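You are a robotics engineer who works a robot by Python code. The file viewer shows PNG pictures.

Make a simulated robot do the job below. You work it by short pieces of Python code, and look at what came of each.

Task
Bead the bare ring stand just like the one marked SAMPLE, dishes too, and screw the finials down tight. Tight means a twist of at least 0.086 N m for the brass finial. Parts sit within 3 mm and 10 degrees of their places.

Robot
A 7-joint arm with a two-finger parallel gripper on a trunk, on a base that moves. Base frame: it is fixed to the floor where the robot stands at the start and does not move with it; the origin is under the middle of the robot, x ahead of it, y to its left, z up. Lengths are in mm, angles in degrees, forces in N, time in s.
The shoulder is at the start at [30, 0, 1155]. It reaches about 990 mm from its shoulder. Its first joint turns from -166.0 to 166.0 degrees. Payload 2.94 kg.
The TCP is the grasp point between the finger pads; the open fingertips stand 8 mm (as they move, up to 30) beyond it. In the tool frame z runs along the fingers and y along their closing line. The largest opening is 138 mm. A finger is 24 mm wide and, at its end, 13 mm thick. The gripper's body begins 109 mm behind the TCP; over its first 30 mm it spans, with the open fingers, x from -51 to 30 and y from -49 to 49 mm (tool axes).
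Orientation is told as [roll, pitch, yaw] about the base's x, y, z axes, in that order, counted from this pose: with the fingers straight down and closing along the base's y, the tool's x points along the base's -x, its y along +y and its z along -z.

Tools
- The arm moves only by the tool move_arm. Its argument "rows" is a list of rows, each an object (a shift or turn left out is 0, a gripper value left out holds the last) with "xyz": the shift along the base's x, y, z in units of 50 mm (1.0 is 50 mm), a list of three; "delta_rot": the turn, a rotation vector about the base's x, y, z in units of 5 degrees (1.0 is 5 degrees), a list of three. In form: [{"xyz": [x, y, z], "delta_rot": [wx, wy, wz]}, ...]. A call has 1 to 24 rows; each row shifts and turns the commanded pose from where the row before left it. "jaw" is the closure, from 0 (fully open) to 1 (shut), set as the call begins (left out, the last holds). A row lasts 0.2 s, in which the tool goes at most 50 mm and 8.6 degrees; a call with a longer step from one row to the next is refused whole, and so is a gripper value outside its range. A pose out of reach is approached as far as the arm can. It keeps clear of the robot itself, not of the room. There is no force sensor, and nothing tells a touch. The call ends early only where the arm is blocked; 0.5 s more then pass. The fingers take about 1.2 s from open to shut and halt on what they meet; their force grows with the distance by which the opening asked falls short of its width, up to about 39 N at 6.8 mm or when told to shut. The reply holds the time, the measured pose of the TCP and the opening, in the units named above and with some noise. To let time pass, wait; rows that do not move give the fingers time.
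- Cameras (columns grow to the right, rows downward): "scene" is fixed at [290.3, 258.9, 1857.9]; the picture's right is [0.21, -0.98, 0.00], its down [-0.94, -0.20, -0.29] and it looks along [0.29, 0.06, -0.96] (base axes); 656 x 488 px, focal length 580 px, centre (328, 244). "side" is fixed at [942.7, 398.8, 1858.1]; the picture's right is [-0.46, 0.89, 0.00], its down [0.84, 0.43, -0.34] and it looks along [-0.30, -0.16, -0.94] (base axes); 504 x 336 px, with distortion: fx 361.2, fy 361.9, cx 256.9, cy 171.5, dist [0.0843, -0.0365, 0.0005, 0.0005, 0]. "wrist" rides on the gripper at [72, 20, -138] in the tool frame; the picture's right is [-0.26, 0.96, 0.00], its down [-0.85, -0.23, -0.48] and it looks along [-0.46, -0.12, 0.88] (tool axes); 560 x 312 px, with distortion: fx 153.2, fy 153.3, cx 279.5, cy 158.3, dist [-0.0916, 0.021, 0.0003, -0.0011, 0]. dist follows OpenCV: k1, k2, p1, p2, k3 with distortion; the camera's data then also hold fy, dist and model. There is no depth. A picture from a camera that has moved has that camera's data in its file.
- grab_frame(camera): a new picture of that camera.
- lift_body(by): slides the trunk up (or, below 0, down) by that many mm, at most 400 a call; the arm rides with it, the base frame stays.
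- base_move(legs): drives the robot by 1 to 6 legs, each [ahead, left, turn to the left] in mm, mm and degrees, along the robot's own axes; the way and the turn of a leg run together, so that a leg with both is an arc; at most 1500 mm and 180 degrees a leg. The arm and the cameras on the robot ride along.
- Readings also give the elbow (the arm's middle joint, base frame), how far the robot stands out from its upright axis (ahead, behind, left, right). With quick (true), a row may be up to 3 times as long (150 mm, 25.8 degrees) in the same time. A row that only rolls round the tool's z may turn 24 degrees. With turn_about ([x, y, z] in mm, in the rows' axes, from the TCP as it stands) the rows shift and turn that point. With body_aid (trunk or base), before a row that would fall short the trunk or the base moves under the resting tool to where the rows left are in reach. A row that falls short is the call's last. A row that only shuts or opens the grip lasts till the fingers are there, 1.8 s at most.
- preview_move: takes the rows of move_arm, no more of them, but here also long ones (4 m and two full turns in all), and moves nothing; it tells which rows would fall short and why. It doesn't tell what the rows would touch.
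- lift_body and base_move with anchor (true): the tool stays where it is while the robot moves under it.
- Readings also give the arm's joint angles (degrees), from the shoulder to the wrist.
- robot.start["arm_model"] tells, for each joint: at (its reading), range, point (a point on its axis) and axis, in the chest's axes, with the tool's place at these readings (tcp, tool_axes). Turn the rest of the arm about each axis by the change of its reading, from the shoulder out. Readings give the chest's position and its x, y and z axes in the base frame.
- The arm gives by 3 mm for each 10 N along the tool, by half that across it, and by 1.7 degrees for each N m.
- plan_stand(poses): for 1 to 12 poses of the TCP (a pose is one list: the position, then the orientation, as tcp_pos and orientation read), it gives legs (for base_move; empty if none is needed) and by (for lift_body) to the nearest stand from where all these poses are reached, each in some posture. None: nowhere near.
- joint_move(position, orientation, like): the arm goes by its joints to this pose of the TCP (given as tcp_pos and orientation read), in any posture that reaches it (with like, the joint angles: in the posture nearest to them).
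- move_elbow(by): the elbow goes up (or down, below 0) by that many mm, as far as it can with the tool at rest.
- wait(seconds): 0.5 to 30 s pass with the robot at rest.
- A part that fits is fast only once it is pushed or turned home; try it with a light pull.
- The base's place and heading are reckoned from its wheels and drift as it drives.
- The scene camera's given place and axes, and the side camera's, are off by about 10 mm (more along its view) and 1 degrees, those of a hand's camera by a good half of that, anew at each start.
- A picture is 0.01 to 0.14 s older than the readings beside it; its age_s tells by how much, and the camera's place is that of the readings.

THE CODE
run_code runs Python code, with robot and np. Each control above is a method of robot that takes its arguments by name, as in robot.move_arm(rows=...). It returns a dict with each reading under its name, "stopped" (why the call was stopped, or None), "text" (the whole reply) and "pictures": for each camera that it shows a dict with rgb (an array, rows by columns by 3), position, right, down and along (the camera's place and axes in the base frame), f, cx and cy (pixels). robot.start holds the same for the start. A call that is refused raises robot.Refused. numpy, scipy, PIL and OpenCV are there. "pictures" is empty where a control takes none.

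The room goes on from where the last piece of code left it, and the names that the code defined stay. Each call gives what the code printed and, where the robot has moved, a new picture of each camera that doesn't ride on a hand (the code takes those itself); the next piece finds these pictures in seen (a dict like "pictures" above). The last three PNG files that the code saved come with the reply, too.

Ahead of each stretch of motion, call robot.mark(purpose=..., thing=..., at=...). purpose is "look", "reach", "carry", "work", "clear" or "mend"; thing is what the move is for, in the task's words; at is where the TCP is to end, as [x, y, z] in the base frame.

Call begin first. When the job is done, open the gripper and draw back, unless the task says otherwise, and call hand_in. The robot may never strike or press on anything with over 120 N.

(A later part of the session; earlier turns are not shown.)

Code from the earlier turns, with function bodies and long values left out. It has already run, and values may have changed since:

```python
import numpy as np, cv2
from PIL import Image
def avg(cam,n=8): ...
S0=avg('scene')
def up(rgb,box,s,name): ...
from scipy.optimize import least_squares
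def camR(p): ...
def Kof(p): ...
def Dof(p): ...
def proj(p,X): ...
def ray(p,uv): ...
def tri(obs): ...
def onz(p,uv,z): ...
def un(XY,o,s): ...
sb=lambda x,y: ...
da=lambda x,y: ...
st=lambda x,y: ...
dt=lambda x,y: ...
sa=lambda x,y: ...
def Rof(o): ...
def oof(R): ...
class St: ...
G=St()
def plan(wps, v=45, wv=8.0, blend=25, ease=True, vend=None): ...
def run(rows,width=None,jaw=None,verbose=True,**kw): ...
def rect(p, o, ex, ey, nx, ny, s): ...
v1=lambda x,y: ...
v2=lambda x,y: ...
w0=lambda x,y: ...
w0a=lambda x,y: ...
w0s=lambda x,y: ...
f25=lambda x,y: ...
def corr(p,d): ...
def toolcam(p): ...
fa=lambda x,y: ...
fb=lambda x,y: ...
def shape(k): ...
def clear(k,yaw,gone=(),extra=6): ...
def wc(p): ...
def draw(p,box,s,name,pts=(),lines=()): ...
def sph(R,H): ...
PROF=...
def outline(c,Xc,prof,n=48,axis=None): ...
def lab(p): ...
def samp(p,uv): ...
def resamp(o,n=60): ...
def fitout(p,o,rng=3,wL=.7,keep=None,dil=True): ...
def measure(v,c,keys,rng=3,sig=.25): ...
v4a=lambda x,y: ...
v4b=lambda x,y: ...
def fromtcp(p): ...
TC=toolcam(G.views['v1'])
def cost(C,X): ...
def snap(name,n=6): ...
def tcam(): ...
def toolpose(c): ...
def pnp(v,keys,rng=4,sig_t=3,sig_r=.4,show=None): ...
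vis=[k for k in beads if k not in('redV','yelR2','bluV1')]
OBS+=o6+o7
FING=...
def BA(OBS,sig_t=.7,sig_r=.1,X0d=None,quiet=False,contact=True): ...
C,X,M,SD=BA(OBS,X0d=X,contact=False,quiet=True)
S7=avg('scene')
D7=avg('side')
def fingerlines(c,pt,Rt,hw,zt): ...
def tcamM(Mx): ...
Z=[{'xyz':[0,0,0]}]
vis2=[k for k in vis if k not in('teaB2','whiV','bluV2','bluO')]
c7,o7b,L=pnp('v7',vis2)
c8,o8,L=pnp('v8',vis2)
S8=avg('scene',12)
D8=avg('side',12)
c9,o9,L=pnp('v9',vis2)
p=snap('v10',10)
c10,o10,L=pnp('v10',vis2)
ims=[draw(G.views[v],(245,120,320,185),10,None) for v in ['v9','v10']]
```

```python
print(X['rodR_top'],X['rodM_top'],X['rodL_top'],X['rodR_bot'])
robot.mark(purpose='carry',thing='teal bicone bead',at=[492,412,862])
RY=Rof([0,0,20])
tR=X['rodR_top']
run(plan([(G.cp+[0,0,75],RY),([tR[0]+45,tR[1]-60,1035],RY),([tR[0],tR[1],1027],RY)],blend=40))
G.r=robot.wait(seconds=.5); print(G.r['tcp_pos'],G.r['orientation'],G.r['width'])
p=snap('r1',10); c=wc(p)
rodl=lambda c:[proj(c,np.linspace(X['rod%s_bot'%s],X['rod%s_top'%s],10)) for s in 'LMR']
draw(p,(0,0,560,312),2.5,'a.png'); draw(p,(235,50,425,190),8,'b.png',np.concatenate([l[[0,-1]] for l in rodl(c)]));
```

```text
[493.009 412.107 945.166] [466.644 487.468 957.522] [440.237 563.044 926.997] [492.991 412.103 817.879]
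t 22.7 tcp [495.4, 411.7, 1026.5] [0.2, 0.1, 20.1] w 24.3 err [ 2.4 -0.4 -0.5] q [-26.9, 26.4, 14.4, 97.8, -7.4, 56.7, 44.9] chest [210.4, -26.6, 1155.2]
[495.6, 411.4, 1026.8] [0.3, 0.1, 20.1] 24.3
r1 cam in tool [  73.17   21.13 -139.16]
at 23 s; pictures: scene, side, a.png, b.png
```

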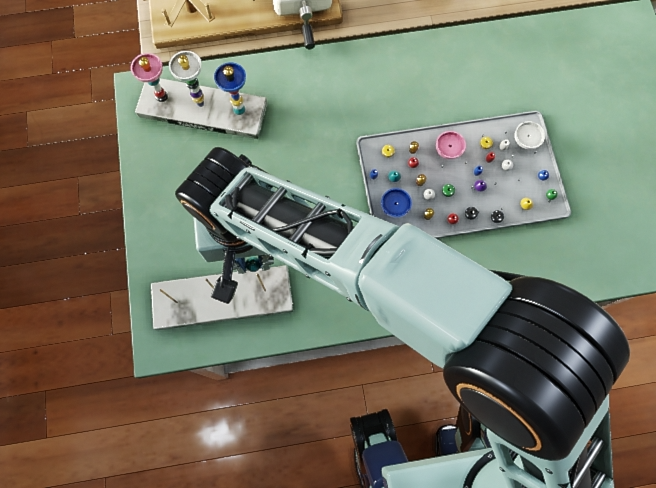

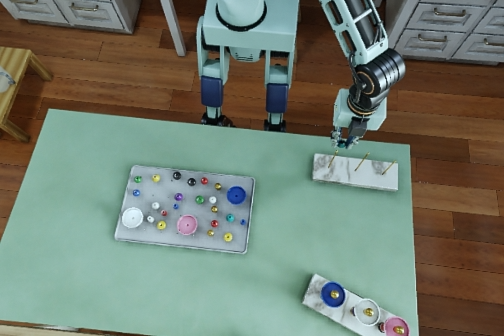

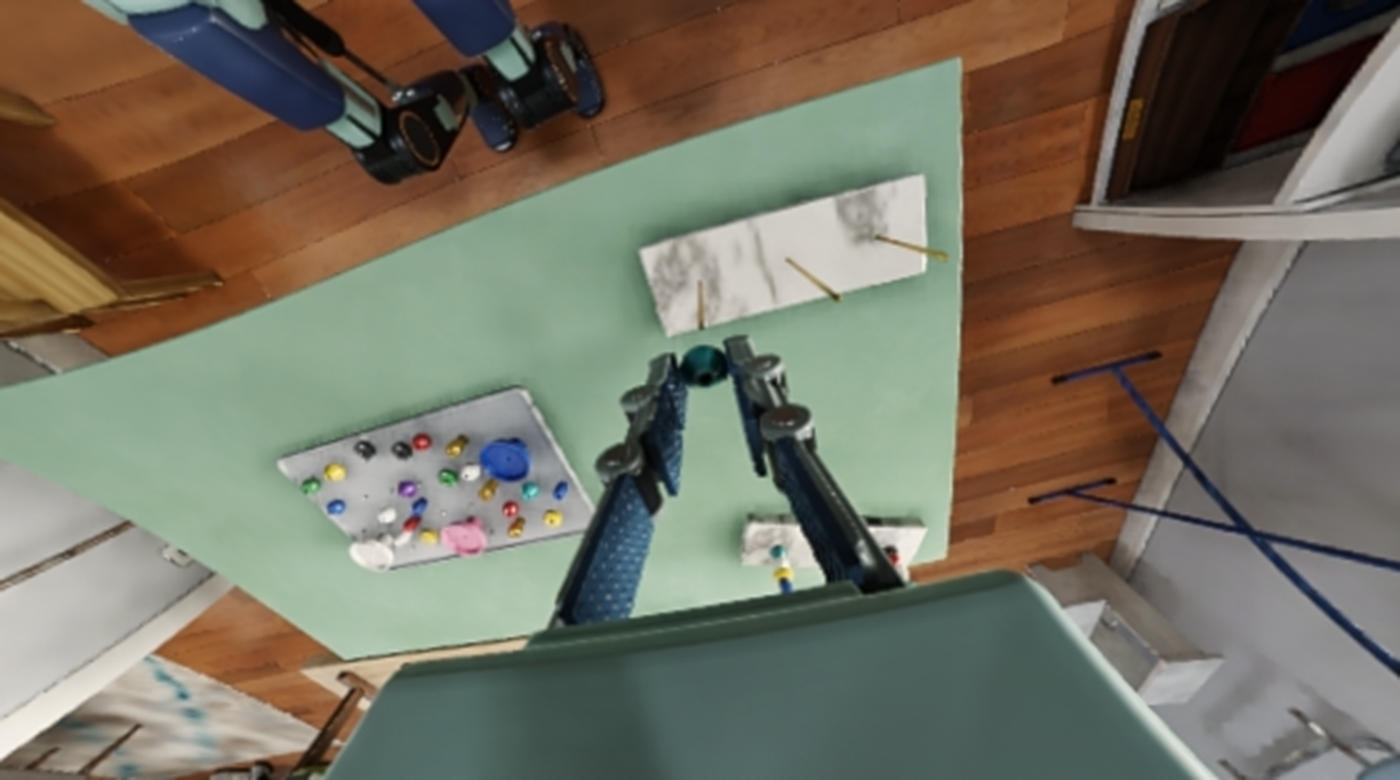

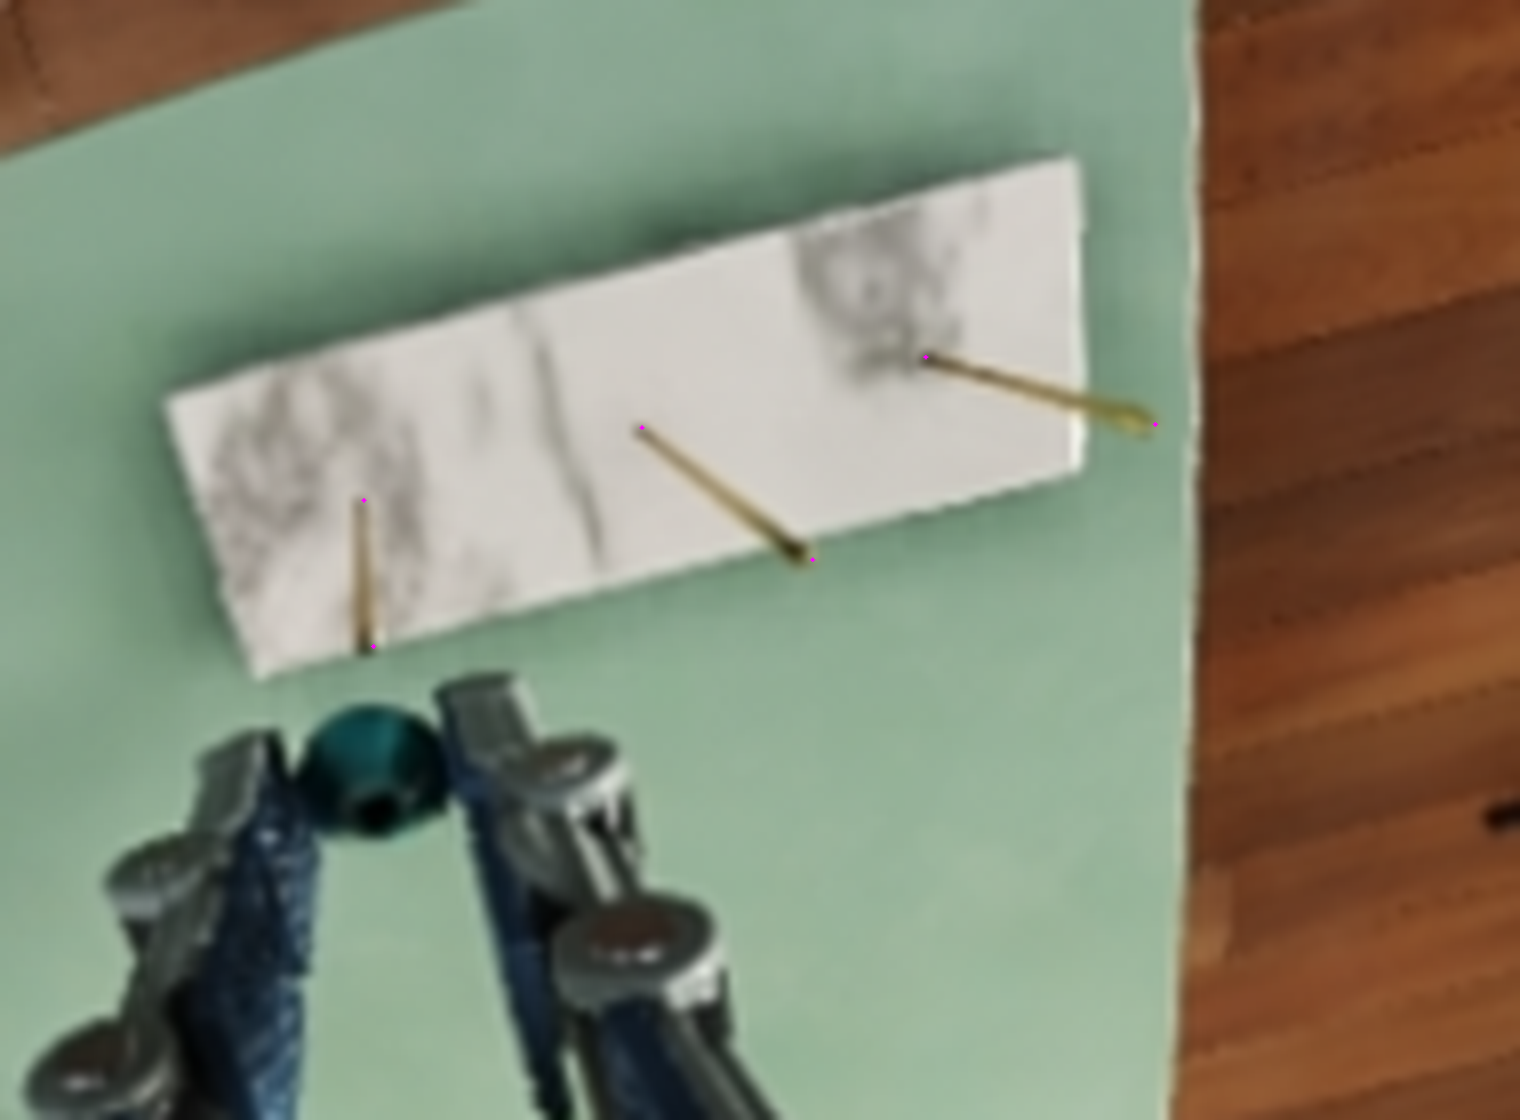

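```python
def seg_samples(c,A,B,t):
    P=A+np.outer(t,B-A); q=proj(c,P); d=proj(c,P+(B-A)*1e-3)-q; d/=np.linalg.norm(d,axis=1)[:,None]; return q,np.c_[d[:,1],-d[:,0]],d
def inimg(p,q,m=5): h,w=p['rgb'].shape[:2]; return (q[:,0]>m)&(q[:,0]<w-m)&(q[:,1]>m)&(q[:,1]<h-m)
HAND=np.array([[255,138],[302,130],[335,160],[372,232],[410,224],[490,312],[120,312],[155,262],[215,250],[234,180]],np.float32)
def free(v,q): return np.array([v in('S','D') or cv2.pointPolygonTest(HAND,(float(a),float(b)),True)<-2 for a,b in q],bool)
def edge_obs(v,c,rng=2.5,n=24):
    p=G.views[v]; out=[]; s=np.arange(-rng,rng+.01,.1); cen=proj(c,np.mean([X[k] for k in('c1','c2','c3','c4')],0))[0]
    for a,b in[('c1','c2'),('c2','c3'),('c3','c4'),('c4','c1')]:
        nn_=n if np.linalg.norm(X[a]-X[b])>150 else n//2
        q,nn,d=seg_samples(c,X[a],X[b],np.linspace(.07,.93,nn_)); nn*=np.sign(np.mean(np.sum(nn*(q-cen),1)))
        for qi,ni,di,ok in zip(q,nn,d,inimg(p,q)&free(v,q)):
            if not ok: continue
            pr=np.mean([samp(p,qi+np.outer(s,ni)+e*di) for e in(-1,0,1)],0)
            if pr[0,0]<55 or np.hypot(*pr[0,1:])>10 or pr[-1,1]>-7: continue
            g=np.gradient(-.5*pr[:,0]-pr[:,1]); i=g.argmax()
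            if 4<i<len(s)-5:
                w=np.clip(g-.5*g[i],0,None)*(abs(s-s[i])<1.3); out.append((v,(a,b),qi+ni*(w@s)/w.sum(),.35))
    return out
def rod_obs(v,c,rods='LMR',z0=None,rng=3.,n=12):
    p=G.views[v]; out=[]
    for k in rods:
        A,B=X['rod%s_bot'%k],X['rod%s_top'%k]; t0=.1 if z0 is None else max(.1,(z0[k]-A[2])/(B[2]-A[2]))
        if t0>.85: continue
        t=np.linspace(t0,.92,n); q,nn,d=seg_samples(c,A,B,t)
        for ti,qi,ni,di,ok in zip(t,q,nn,d,inimg(p,q)&free(v,q)):
            if not ok: continue
            rp=np.abs((proj(c,A+ti*(B-A)+np.array([[1.5,0,0],[0,1.5,0]]))-qi)@ni); R=rng+np.hypot(*rp); s=np.arange(-R,R+.01,.1)
            pr=np.mean([samp(p,qi+np.outer(s,ni)+e*di) for e in(-.5,.5)],0)
            if np.linalg.norm(pr[:4].mean(0)-pr[-4:].mean(0))>12: continue
            bg=np.linspace(pr[:4].mean(0),pr[-4:].mean(0),len(s)); e=pr-bg; w=np.clip(e[:,2]-.35*e[:,0],0,None)
            if w.max()<8: continue
            w=np.clip(w-.25*w.max(),0,.45*w.max()); out.append((v,('rod%s_bot'%k,'rod%s_top'%k),qi+ni*(w@s)/w.sum(),.3))
    return out
c=wc(G.views['r1']); e1=edge_obs('r1',c)+rod_obs('r1',c); print(len(e1))
draw(G.views['r1'],(250,60,390,145),11,'a.png',[o[2] for o in e1]);
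ims=[]
for v,k in [('r1','R'),('r1','M'),('r1','L'),('v1','R'),('v1','M'),('w0','R'),('S','R'),('S','M'),('S','L'),('D','R'),('D','M'),('D','L')]:
    cc=C[v] if v in C else wc(G.views[v]); u=proj(cc,X['rod%s_top'%k])[0].round().astype(int); print(v,k,u-10)
    ims.append(draw(G.views[v],(u[0]-10,u[1]-10,u[0]+10,u[1]+10),18,None))
Image.fromarray(np.vstack([np.hstack(ims[i:i+4]) for i in(0,4,8)])).save('b.png')
```

```text
96
r1 R [271 120]
r1 M [326 109]
r1 L [369  93]
v1 R [449  62]
v1 M [537  39]
w0 R [505  91]
S R [247 264]
S M [196 269]
S L [150 279]
D R [327 140]
D M [358 142]
D L [385 150]
at 23 s; pictures: a.png, b.png
```

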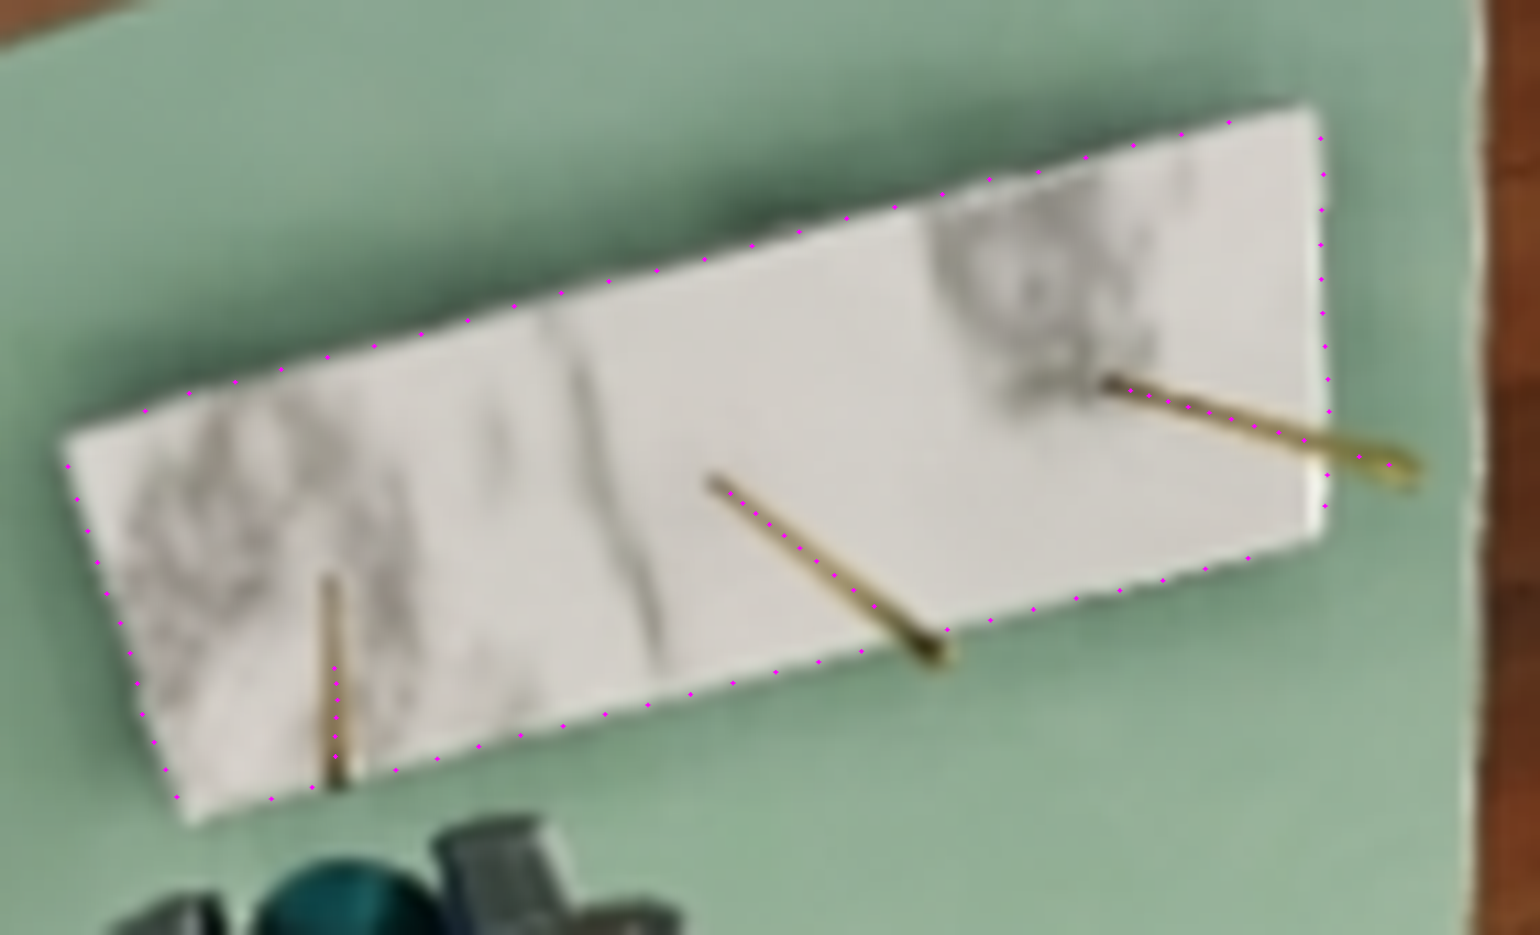

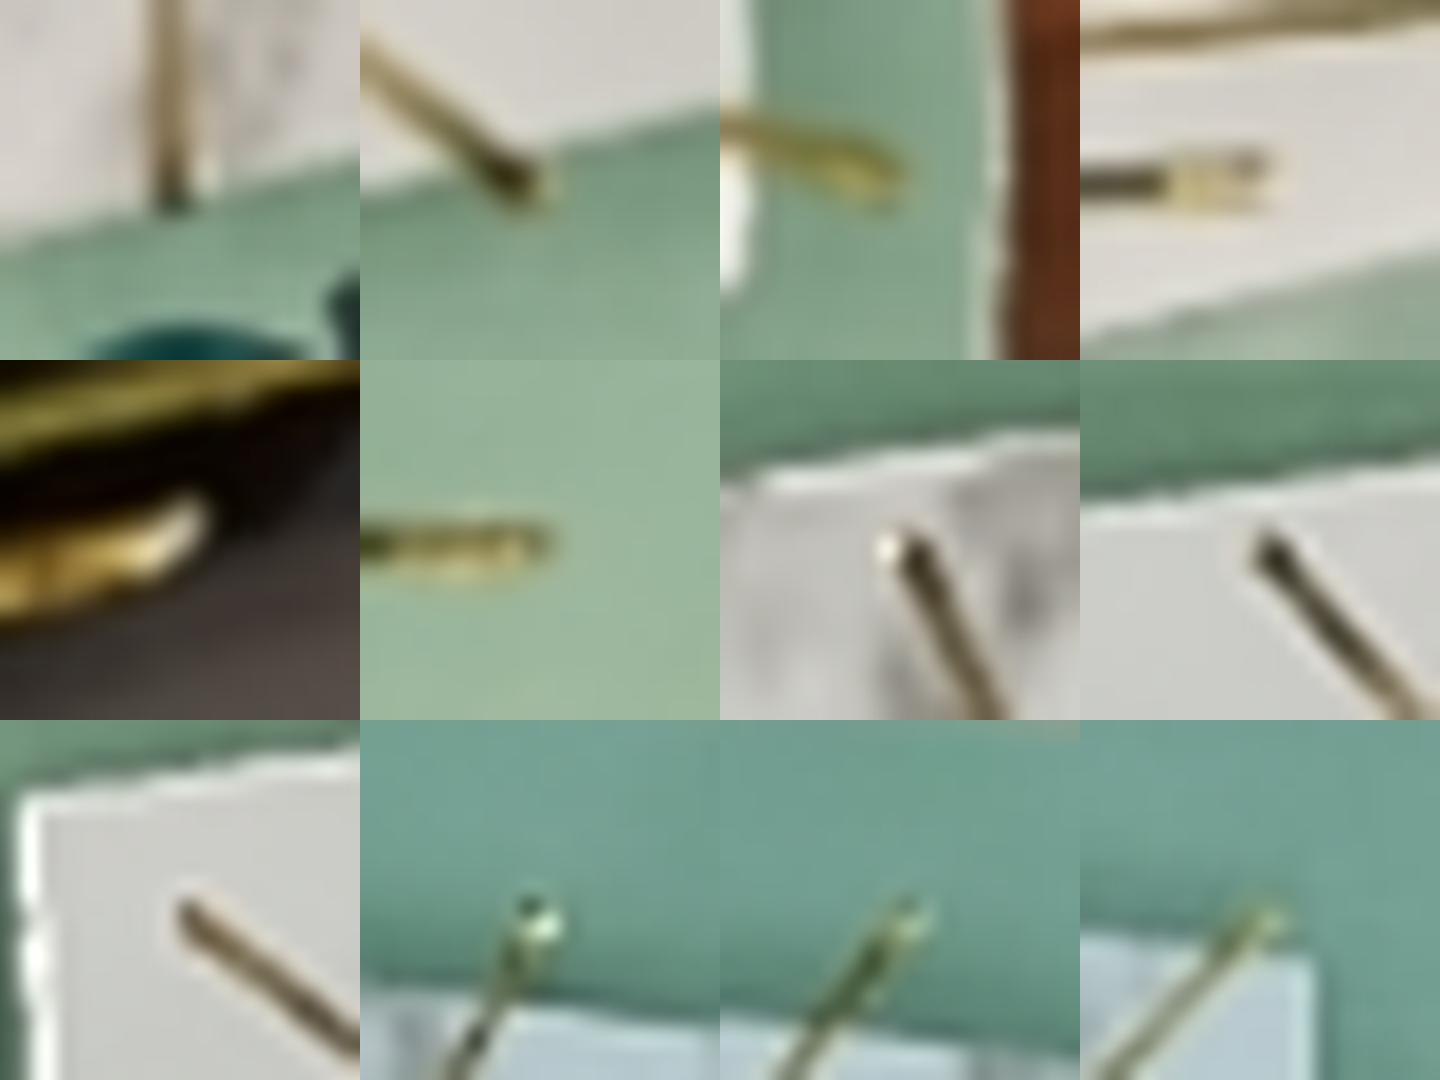

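```python
tips={('r1','R'):(280.28,130.06),('r1','M'):(334.94,118.67),('r1','L'):(377.83,102.33),('v1','R'):(458.6,71.44),('v1','M'):(546.4,48.33),('w0','R'):(514.3,100.9),('S','R'):(256.6,273.94),('S','M'):(205.8,278.94),('S','L'):(159.83,289.17),('D','R'):(336.5,150.6),('D','M'):(367.94,152.6),('D','L'):(394.94,160.6)}
OBS=[o for o in OBS if not o[1].endswith('_top')]+[(v,'rod%s_top'%k,np.array(u),.35 if v!='v1' else .6) for (v,k),u in tips.items()]
for k,xy in dict(R=(330,580),M=(714,481),L=(1108,382)).items(): OBS.append(('r1','rod%s_bot'%k,np.array(un(xy,(250,60),11)),.3))
OBS=[o if o[1] not in('c1','c2','c3','c4') else (o[0],o[1],o[2],1.5) for o in OBS]
orr,L=measure('r1',wc(G.views['r1']),['yelB','grnO','bluO','redO2','grnR','teaB1','yelR1','purB','blkR2'],2,.35); OBS+=orr+o9
LOBS=list(e1)
for v in ['S','D','v1','w0']: LOBS+=edge_obs(v,C[v],n=14)+rod_obs(v,C[v],n=6)
def line_res(c,A,B,uvn):
    m=np.cross(A-c['position'],B-c['position'])@camR(c).T; m/=np.linalg.norm(m[:,:2],axis=1)[:,None]
    return (np.sum(m[:,:2]*uvn,1)+m[:,2])*c['f']
def normpts(c,uv): return cv2.undistortPointsIter(np.array(uv,float).reshape(-1,1,2),Kof(c),Dof(c),None,None,(3,100,1e-10))[:,0]
EXTRA=[]
def BA(OBS,LOBS,sig_t=.7,sig_r=.1,X0d=None,quiet=False):
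    vs=sorted({o[0] for o in OBS}|{o[0] for o in LOBS}); ks=sorted({o[1] for o in OBS}); fk=list(FING); ix={k:i for i,k in enumerate(ks)}
    X0=np.array([X0d[k] if X0d and k in X0d else tri([(G.views[o[0]],o[2]) for o in OBS if o[1]==k])[0] for k in ks])
    def cams(x):
        out={}
        for i,v in enumerate(vs):
            d=x[9+6*i:15+6*i]; p=G.views[v]
            q=corr(p,d if v in('S','D') else d+x[:6])
            if v not in('S','D'): q['cx']=p['cx']+x[6]; q['cy']=p['cy']+x[7]
            out[v]=q
        return out
    st_=lambda v:[12]*3+[1]*3 if v in('S','D') else [5]*3+[.4]*3 if v=='w0' else [sig_t*(2 if v in('v1','v2','v3','v4','v6') else 1)]*3+[sig_r]*3
    sg=np.r_[5,5,8,[.6]*3,.3,.3,2.5,np.concatenate([st_(v) for v in vs]),np.concatenate([FING[k]['sig'] for k in fk])]
    nf=len(sg)-3*len(fk)
    by={v:([ix[o[1]] for o in OBS if o[0]==v],np.array([o[2] for o in OBS if o[0]==v]),np.array([o[3] for o in OBS if o[0]==v])) for v in vs}
    lb={}
    for v in vs:
        oo=[o for o in LOBS if o[0]==v]
        if oo: lb[v]=([ix[o[1][0]] for o in oo],[ix[o[1][1]] for o in oo],normpts(G.views[v],[o[2] for o in oo]),np.array([o[3] for o in oo]))
    grp=[[i for i,k in enumerate(ks) if shape(k)==s] for s in 'OBVR']+[[ix[k] for k in g] for g in [['c1','c2','c3','c4','sc1','sc2','rodL_bot','rodM_bot','rodR_bot'],['hBlue','hPink','hWhite'],['fin1','fin2','fin3']]]
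    def f(x):
        C=cams(x); X=x[len(sg):].reshape(-1,3); r=[((proj(C[v],X[by[v][0]])-by[v][1])/by[v][2][:,None]).ravel() for v in vs if by[v][0]]
        for v,(a,b,n,s) in lb.items(): r.append(line_res(C[v],X[a],X[b],n-(0 if v in('S','D') else x[6:8]/153.2))/s)
        r.append(x[:len(sg)]/sg)
        t=corr(TC,x[:6]); t['cx']=t['cx']+x[6]; t['cy']=t['cy']+x[7]
        for j,k in enumerate(fk):
            g=np.array(FING[k]['prior'])+x[nf+3*j:nf+3*j+3]+[0,x[8],0]; ob=FING[k]['obs']
            r.append(((proj(t,[g*[a,b,1] for a,b,_ in ob])-np.array([o[2] for o in ob]))/.5).ravel())
        for g in grp: r.append((X[g,2]-X[g,2].mean())/.15)
        for s in 'LMR': r.append((X[ix['rod%s_top'%s],:2]-X[ix['rod%s_bot'%s],:2])/.1)
        c1,c2,c3,c4=[X[ix[k],:2] for k in('c1','c2','c3','c4')]
        r.append((c1+c3-c2-c4)/.2); r.append([(np.linalg.norm(c1-c3)-np.linalg.norm(c2-c4))/.2])
        r.append((X[ix['rodL_bot'],:2]+X[ix['rodR_bot'],:2]-2*X[ix['rodM_bot'],:2])/.3)
        return np.concatenate(r)
    s=least_squares(f,np.r_[np.zeros(len(sg)),X0.ravel()],loss='soft_l1',f_scale=2,ftol=1e-4)
    cov=np.linalg.inv(s.jac.T@s.jac); sd=np.sqrt(np.diag(cov))
    C=cams(s.x); X=dict(zip(ks,s.x[len(sg):].reshape(-1,3)))
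    print('cost',round(s.cost,1),'mount',s.x[:9],sd[:9])
    for j,k in enumerate(fk): print(k,FING[k]['prior']+s.x[nf+3*j:nf+3*j+3]+[0,s.x[8],0],end='; ')
    print()
    if not quiet:
      for i,v in enumerate(vs): print(v,s.x[9+6*i:15+6*i],'rms',np.sqrt(np.mean([(proj(C[v],X[o[1]])[0]-o[2])**2 for o in OBS if o[0]==v] or [0])).round(2), '' if v not in lb else np.sqrt(np.mean(line_res(C[v],s.x[len(sg):].reshape(-1,3)[lb[v][0]],s.x[len(sg):].reshape(-1,3)[lb[v][1]],lb[v][2]-(0 if v in('S','D') else s.x[6:8]/153.2))**2)).round(2))
    return C,X,s.x[:8],dict(zip(ks,sd[len(sg):].reshape(-1,3)))
import time; t0=time.time()
C,X,M,SD=BA(OBS,LOBS,X0d=X); print(time.time()-t0)
for k in X:
    if k[:3]=='rod' or k[0]=='c' or k in('teaB2','grnO','grnR','bluV2'): print(k,X[k].round(2))
for o in OBS:
    if o[1][:3]=='rod': print(o[0],o[1],(o[2]-proj(C[o[0]],X[o[1]])[0]).round(1),end='; ')
print(tcam()['position'])
c10,o10,L=pnp('v10',vis2); p10,R10=toolpose(c10); b10=R10.T@(X['teaB2']-p10); print('bead in tool at grasp',b10)
def held(v,prof,b0,keepang=None,wL=.7):
    t=tcam(); p=G.views[v]; b=np.array(b0,float)
    keep=lambda q,nn:np.abs(nn@np.array([.96,-.26]))<.85
    o=outline(t,b,prof*[1,-1]); x,s=fitout(p,o,2.5,keep=keep,wL=wL)
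    b2=onz(t,proj(t,b)[0]+x[:2],b[2]); print('held',b2.round(2),'dil',x[2].round(2),'score',round(s,2)); return b2,outline(t,b2,prof*[1,-1])
PROF['B']=np.array([[4.7,-10.2],[12.1,-1],[12.1,1],[4.7,10.2]])
b,o=held('r1',PROF['B'],b10)
pt,Rt=toolpose(C['r1']); print(pt,oof(Rt),'bead->rod',X['rodR_top']-(pt+Rt@b))
q=dict(G.views['r1']); q['rgb']=np.clip(255*(q['rgb']/160.)**.6,0,255).astype(np.uint8)
draw(q,(262,122,302,162),22,'a.png',proj(tcam(),b-[0,0,10.2]),[o]);
```

```text
cost 175.6 mount [-3.519 -1.469 -4.743  0.68  -0.021 -0.521 -0.047 -0.206  0.403] [0.306 0.494 1.501 0.107 0.079 0.086 0.221 0.267 0.464]
o_tip [11.438 69.25   7.76 ]; o_back [ 11.193  70.154 -25.071]; o_back2 [ 11.484  71.684 -64.017]; w36 [10.747 18.44  29.633]; 
D [ 1.487  3.825 13.502 -0.492 -0.011  0.035] rms 0.23 0.14
S [  2.55  -10.376  10.597   0.58   -0.343  -0.47 ] rms 0.3 0.29
r1 [ 0.639  0.226  0.084 -0.041  0.05   0.118] rms 0.26 0.15
v1 [ 0.608  0.876  1.46  -0.002 -0.048 -0.023] rms 0.46 0.17
v2 [-0.25   1.488 -0.209  0.001 -0.05  -0.006] rms 0.41 
v3 [ 0.054  1.056 -0.874  0.006  0.017  0.03 ] rms 0.53 
v4 [ 0.477  0.49  -0.206  0.069  0.027  0.012] rms 0.14 
v6 [-0.525 -1.228 -0.106  0.019  0.009  0.084] rms 0.18 
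v7 [-0.362 -0.753  0.593  0.015  0.037 -0.024] rms 0.18 
v9 [-0.253  0.104 -0.561  0.008 -0.03  -0.001] rms 0.11 
w0 [-0.303 -2.725  0.761 -0.041 -0.084  0.012] rms 0.32 0.2
9.98659372329712
bluV2 [806.45  62.82 814.66]
c1 [464.2  618.1  819.67]
c2 [547.42 382.86 819.64]
c3 [468.17 354.73 819.59]
c4 [384.89 589.99 819.55]
grnO [787.57 -82.05 813.23]
grnR [757.29 113.36 810.18]
rodL_bot [439.59 561.62 819.63]
rodL_top [439.6  561.63 927.16]
rodM_bot [466.2  486.22 819.61]
rodM_top [466.2  486.21 957.85]
rodR_bot [492.8  410.91 819.62]
rodR_top [492.8  410.92 945.63]
teaB2 [794.23  -3.47 812.86]
S rodR_bot [0.3 0.7]; D rodR_bot [ 0.1 -0.1]; S rodM_bot [0.3 0.3]; D rodM_bot [ 0.2 -0.2]; S rodL_bot [0.9 0.2]; D rodL_bot [-0.   0.1]; w0 rodR_bot [0.1 0. ]; w0 rodM_bot [-0.2 -0.1]; w0 rodL_bot [-0.1 -0.1]; v1 rodR_bot [0.5 0.1]; v1 rodM_bot [ 0.2 -0.1]; v1 rodL_bot [ 1.  -0.5]; r1 rodR_top [-0.  -0.2]; r1 rodM_top [-0.1 -0.7]; r1 rodL_top [-0.2 -0.2]; v1 rodR_top [-0.1 -0.1]; v1 rodM_top [ 0.3 -0.3]; w0 rodR_top [ 0.1 -0.1]; S rodR_top [-0.4 -0.1]; S rodM_top [0.2 0. ]; S rodL_top [-0.3 -0.5]; D rodR_top [-0.1  0.2]; D rodM_top [-0.1  0.4]; D rodL_top [0.  0.2]; r1 rodR_bot [-0.1 -0.1]; r1 rodM_bot [-0.  0.]; r1 rodL_bot [ 0.3 -0.1]; [  76.748   17.83  -142.369]
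v10 map-reading [-0.44  0.81 -0.26] [-0.22 -0.24  0.03] med res 0.13 12
bead in tool at grasp [-0.634 -0.326 28.079]
held [ 0.36 -0.09 28.08] dil -0.65 score 4.05
[ 495.691  411.911 1026.788] [ 0.214  0.166 20.179] bead->rod [ -2.467  -0.851 -53.081]
at 23 s; pictures: a.png
```

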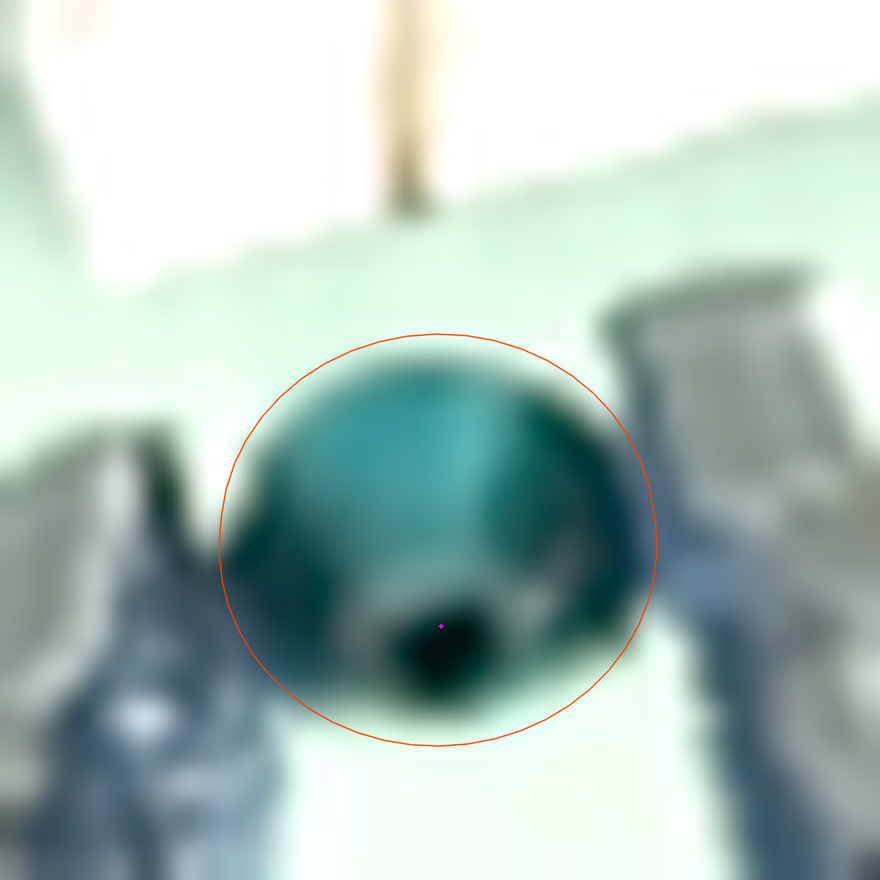

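```python
def pnp_stand(v,z0=None,rods='LMR',sig_t=1.2,sig_r=.12,pts=(),show=None):
    c=wc(G.views[v]); cc=c
    for it in range(2):
        oo=edge_obs(v,cc)+rod_obs(v,cc,rods,z0,rng=3 if it==0 else 2.2)
        A=np.array([X[o[1][0]] for o in oo]); B=np.array([X[o[1][1]] for o in oo]); n=normpts(c,[o[2] for o in oo]); sg=np.array([o[3] for o in oo])
        def f(d):
            q=corr(c,d); return np.r_[line_res(q,A,B,n)/sg,np.concatenate([(proj(q,X[k])[0]-uv)/.3 for k,uv in pts]+[[]]),d[:3]/sig_t,d[3:]/sig_r]
        s=least_squares(f,np.zeros(6),loss='soft_l1',f_scale=1.5); cc=corr(c,s.x)
    pt,Rt=toolpose(cc); p=G.views[v]
    print(v,'vis',pt.round(2),oof(Rt).round(2),'vis-read',(pt-p['tcp']).round(2),'vis-cmd',(pt-p['cmd']).round(2),'rms',np.sqrt(np.mean(line_res(cc,A,B,n)**2)).round(2),len(oo))
    p['cc']=cc; p['lobs']=oo
    return cc,pt,Rt
cc,pt,Rt=pnp_stand('r1')
b=np.array([-.65,-.2,28.1]); d=X['rodR_top']-(pt+Rt@b); print(d)
run(plan([(G.cp+[d[0],d[1],-15],G.cR),(G.cp+[d[0],d[1],d[2]+10.2+6],G.cR)],v=20,blend=6))
p=snap('r2',10); cc,pt,Rt=pnp_stand('r2'); print('bead->rod',X['rodR_top']-(pt+Rt@b))
draw(p,(240,50,440,180),7.5,'a.png',[o[2] for o in p['lobs']]+[proj(cc,X['rod%s_top'%k])[0] for k in 'LMR']);
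```

```text
r1 vis [ 495.6   411.92 1026.39] [ 0.24  0.16 20.16] vis-read [ 0.    0.52 -0.41] vis-cmd [ 2.59 -0.18 -0.61] rms 0.14 99
[ -3.37   -1.122 -52.658]
t 24.1 tcp [490.6, 413.1, 990.6] [0.3, 0.1, 20.1] w 24.3 err [1.  2.1 0.1] q [-27.6, 29.0, 13.8, 100.5, -8.2, 51.5, 45.8] chest [210.3, -26.7, 1155.3]
r2 cam in tool [  73.59   19.68 -137.47]
r2 vis [491.88 411.37 989.95] [ 0.19  0.15 20.13] vis-read [ 1.28 -1.73 -0.65] vis-cmd [ 2.24  0.39 -0.59] rms 0.12 88
bead->rod [  0.342  -0.548 -16.217]
at 24 s; pictures: scene, side, a.png
```

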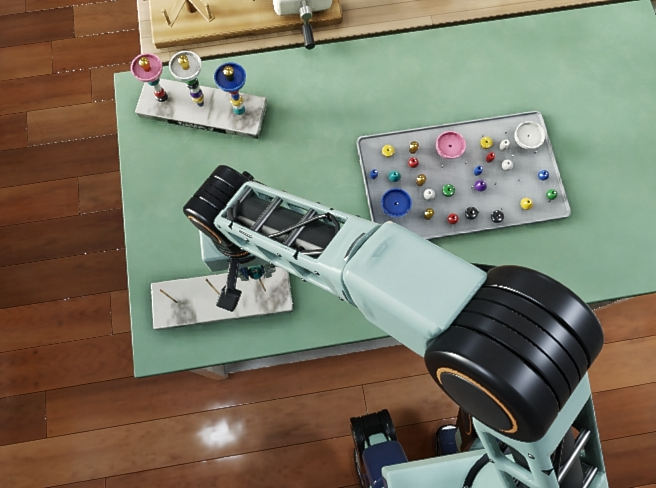

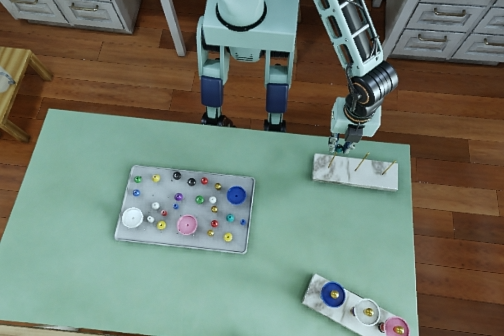

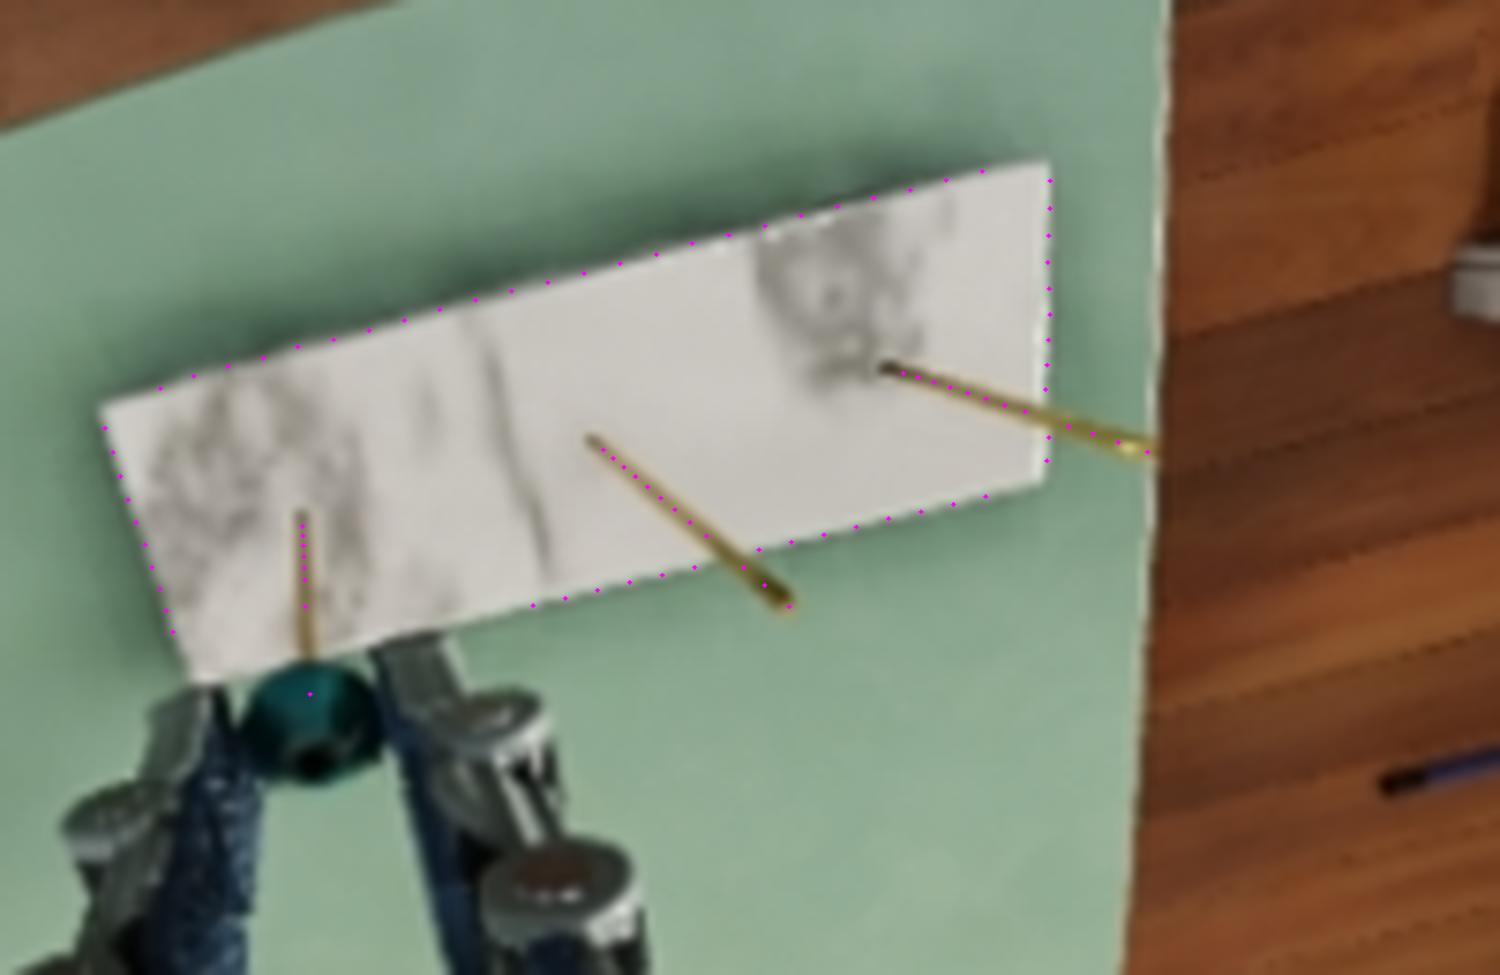

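```python
run(plan([(G.cp+[.3,-.45,-3],G.cR),(G.cp+[.3,-.45,-10],G.cR)],v=5,blend=1))
p=snap('r3',8); cc,pt,Rt=pnp_stand('r3'); print('bead->rod',X['rodR_top']-(pt+Rt@b))
def gam(p,g=.6,m=200.): q=dict(p); q['rgb']=np.clip(255*(q['rgb']/m)**g,0,255).astype(np.uint8); return q
Image.fromarray(np.hstack([draw(gam(G.views[v]),(262,115,302,165),16,None) for v in('r2','r3')])).save('a.png')
```

```text
t 25.2 tcp [491.9, 411.0, 980.7] [0.3, 0.1, 20.1] w 24.3 err [2.  0.5 0.2] q [-27.7, 30.0, 13.5, 100.9, -8.5, 50.1, 45.9] chest [210.4, -26.6, 1155.2]
r3 cam in tool [  73.9    21.18 -138.26]
r3 vis [492.9  411.04 979.44] [ 0.3   0.13 20.11] vis-read [ 1.    0.04 -1.26] vis-cmd [ 2.97  0.5  -1.11] rms 0.13 86
bead->rod [-0.672 -0.267 -5.705]
at 25 s; pictures: scene, side, a.png
```

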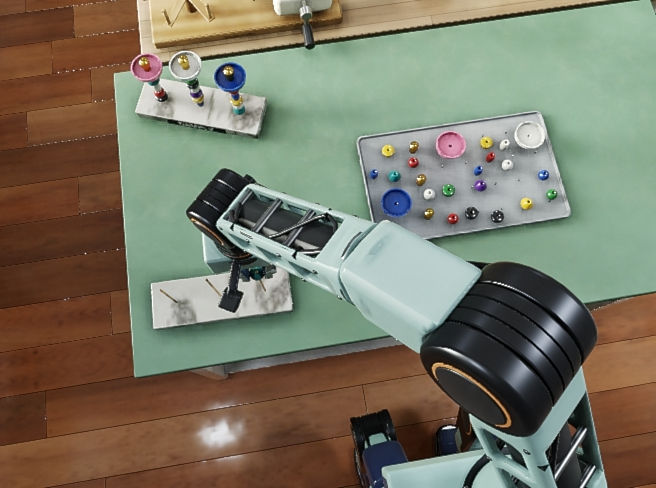

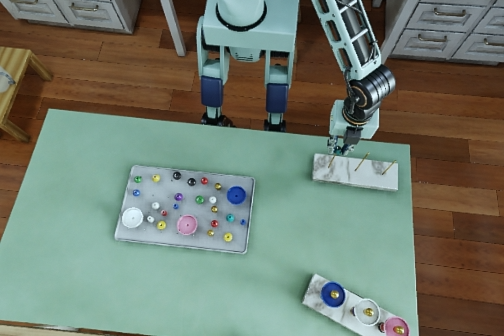

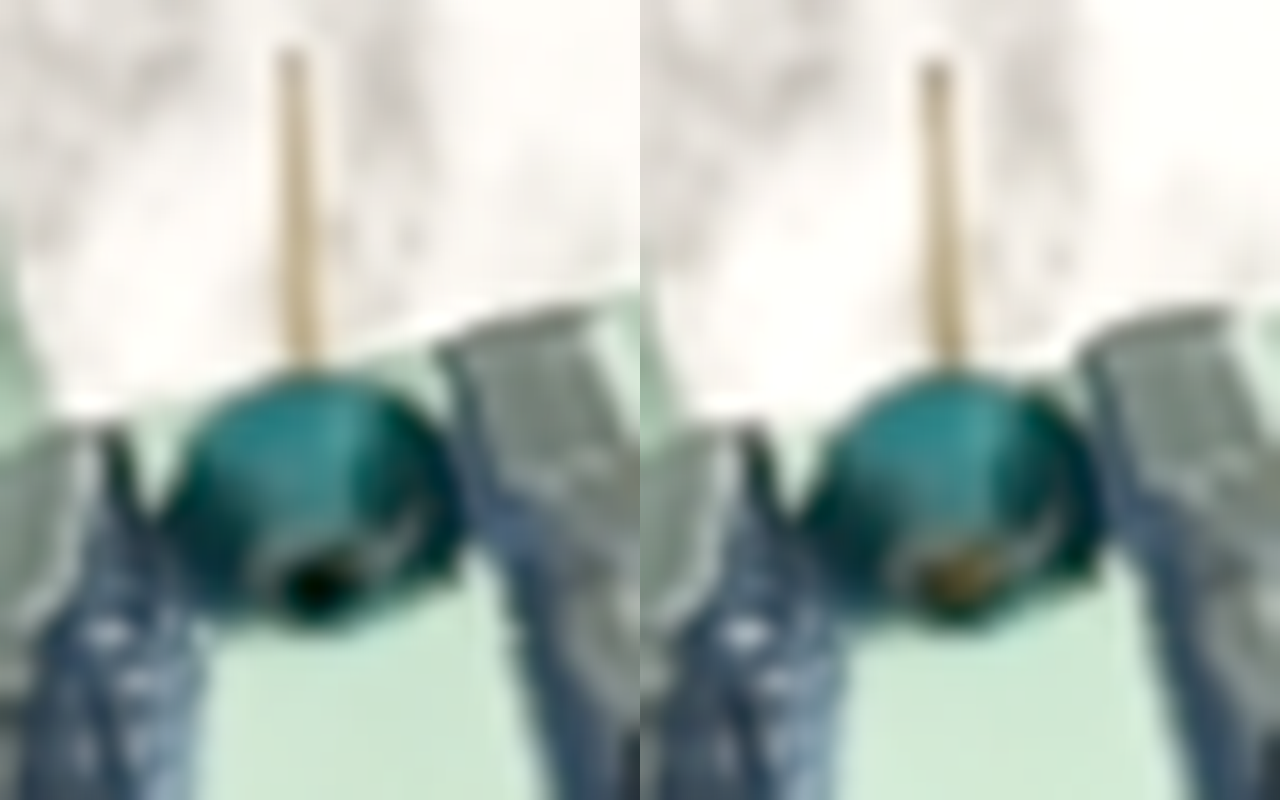

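```python
run(plan([(G.cp+[-.3,-.1,-55],G.cR)],v=16))
p=snap('r4',8); cc,pt,Rt=pnp_stand('r4',rods='LM'); print('bead->rod',X['rodR_top']-(pt+Rt@b))
draw(p,(220,50,480,210),5.5,'a.png',[o[2] for o in p['lobs']]+[proj(cc,X['rod%s_top'%k])[0] for k in 'LMR']);
draw(gam(p),(262,115,302,185),14,'b.png',[proj(cc,X['rodR_top'])[0]]);
```

```text
t 26.6 tcp [491.6, 411.8, 925.4] [0.3, 0.1, 20.1] w 24.3 err [ 2.   1.4 -0.1] q [-28.8, 35.3, 12.2, 102.6, -10.0, 43.1, 47.1] chest [210.4, -26.5, 1155.2]
r4 cam in tool [  72.98   21.06 -138.76]
r4 vis [492.34 411.17 925.14] [ 0.27  0.15 20.11] vis-read [ 0.74 -0.63 -0.26] vis-cmd [ 2.7   0.73 -0.4 ] rms 0.15 76
bead->rod [-0.109 -0.381 48.591]
at 27 s; pictures: scene, side, a.png, b.png
```

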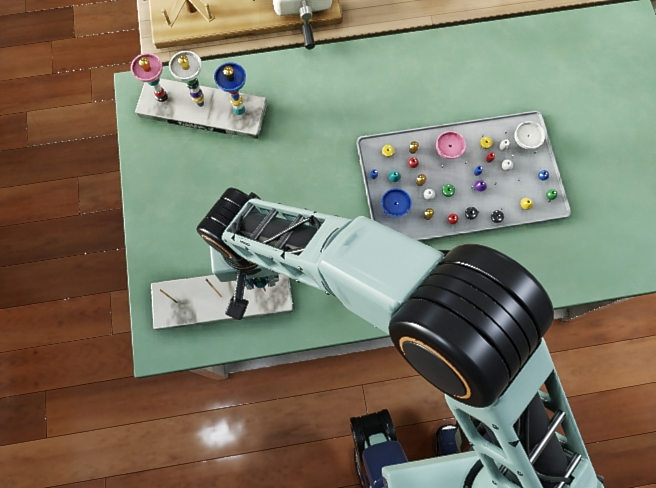

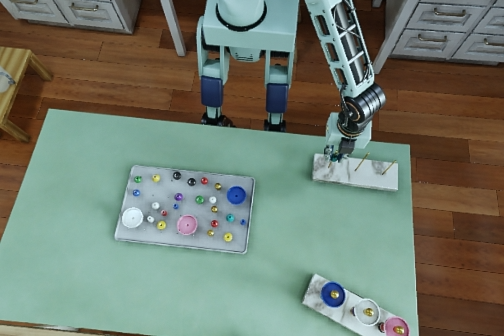

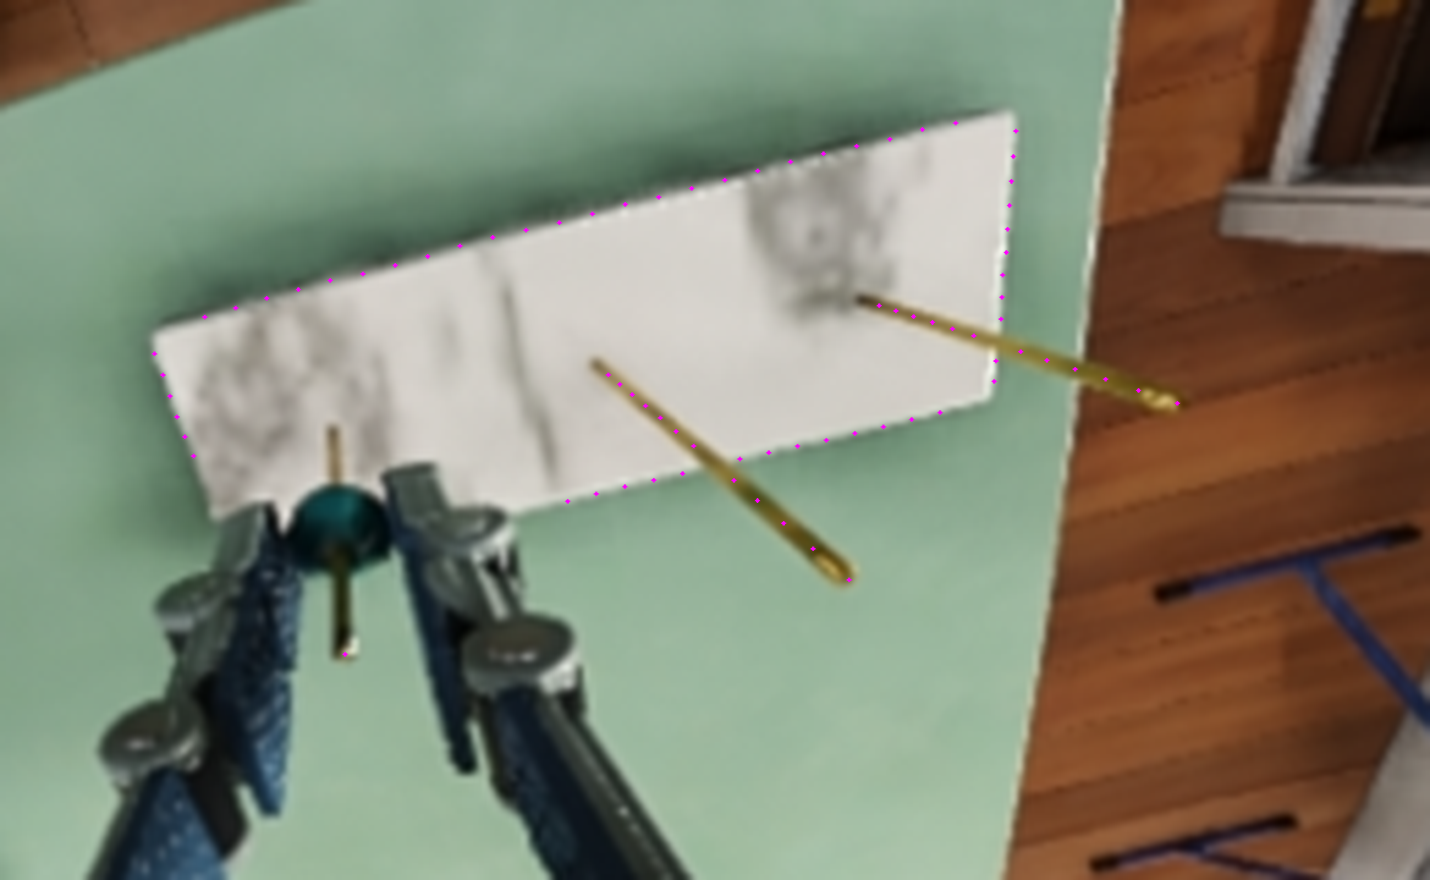

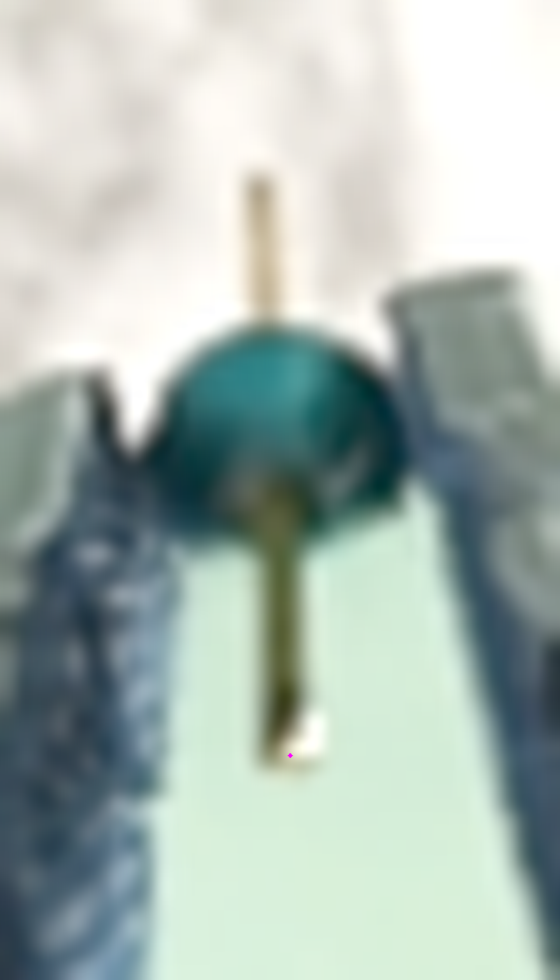

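```python
run(plan([(G.cp+[0,-.3,-64.5],G.cR)],v=22))
p=snap('r5',8); cc,pt,Rt=pnp_stand('r5',rods='LM'); print('bead->rod',X['rodR_bot']-(pt+Rt@b))
draw(p,(220,40,520,240),5,'a.png',[o[2] for o in p['lobs']]+[proj(cc,X['rod%s_top'%k])[0] for k in 'LMR']);
SPK=[onz(C['S'],st(*xy),805.5) for xy in [(690,180),(805,162),(839,279),(953,262),(605,314),(486,331),(637,437),(752,420),(870,403),(1022,505),(784,545),(667,560)]]
# top view of the tray, base x up, y left
im=rect(dict(C['S'],rgb=S0['rgb']),[940,300,806],[0,-1,0],[-1,0,0],430,300,3.3)
for s in SPK: cv2.circle(im,(int((300-s[1])*3.3),int((940-s[0])*3.3)),10,(255,0,255),1)
im2=rect(dict(C['v7'],rgb=G.views['v7']['rgb']),[940,300,805.5],[0,-1,0],[-1,0,0],430,300,3.3)
for s in SPK: cv2.circle(im2,(int((300-s[1])*3.3),int((940-s[0])*3.3)),12,(255,0,255),1)
Image.fromarray(im).save('b.png'); Image.fromarray(im2).save('c.png')
```

```text
t 27.9 tcp [490.5, 411.4, 861.6] [0.3, 0.1, 20.1] w 24.3 err [0.9 1.3 0.6] q [-30.3, 42.5, 10.2, 103.0, -11.5, 35.5, 48.3] chest [210.4, -26.6, 1155.3]
r5 cam in tool [  72.73   21.18 -138.26]
r5 vis [492.27 410.9  861.02] [ 0.24  0.17 20.08] vis-read [ 1.77 -0.5  -0.58] vis-cmd [ 2.63  0.77 -0.03] rms 0.25 75
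bead->rod [ -0.025  -0.11  -13.3  ]
at 28 s; pictures: scene, side, a.png, b.png, c.png
```

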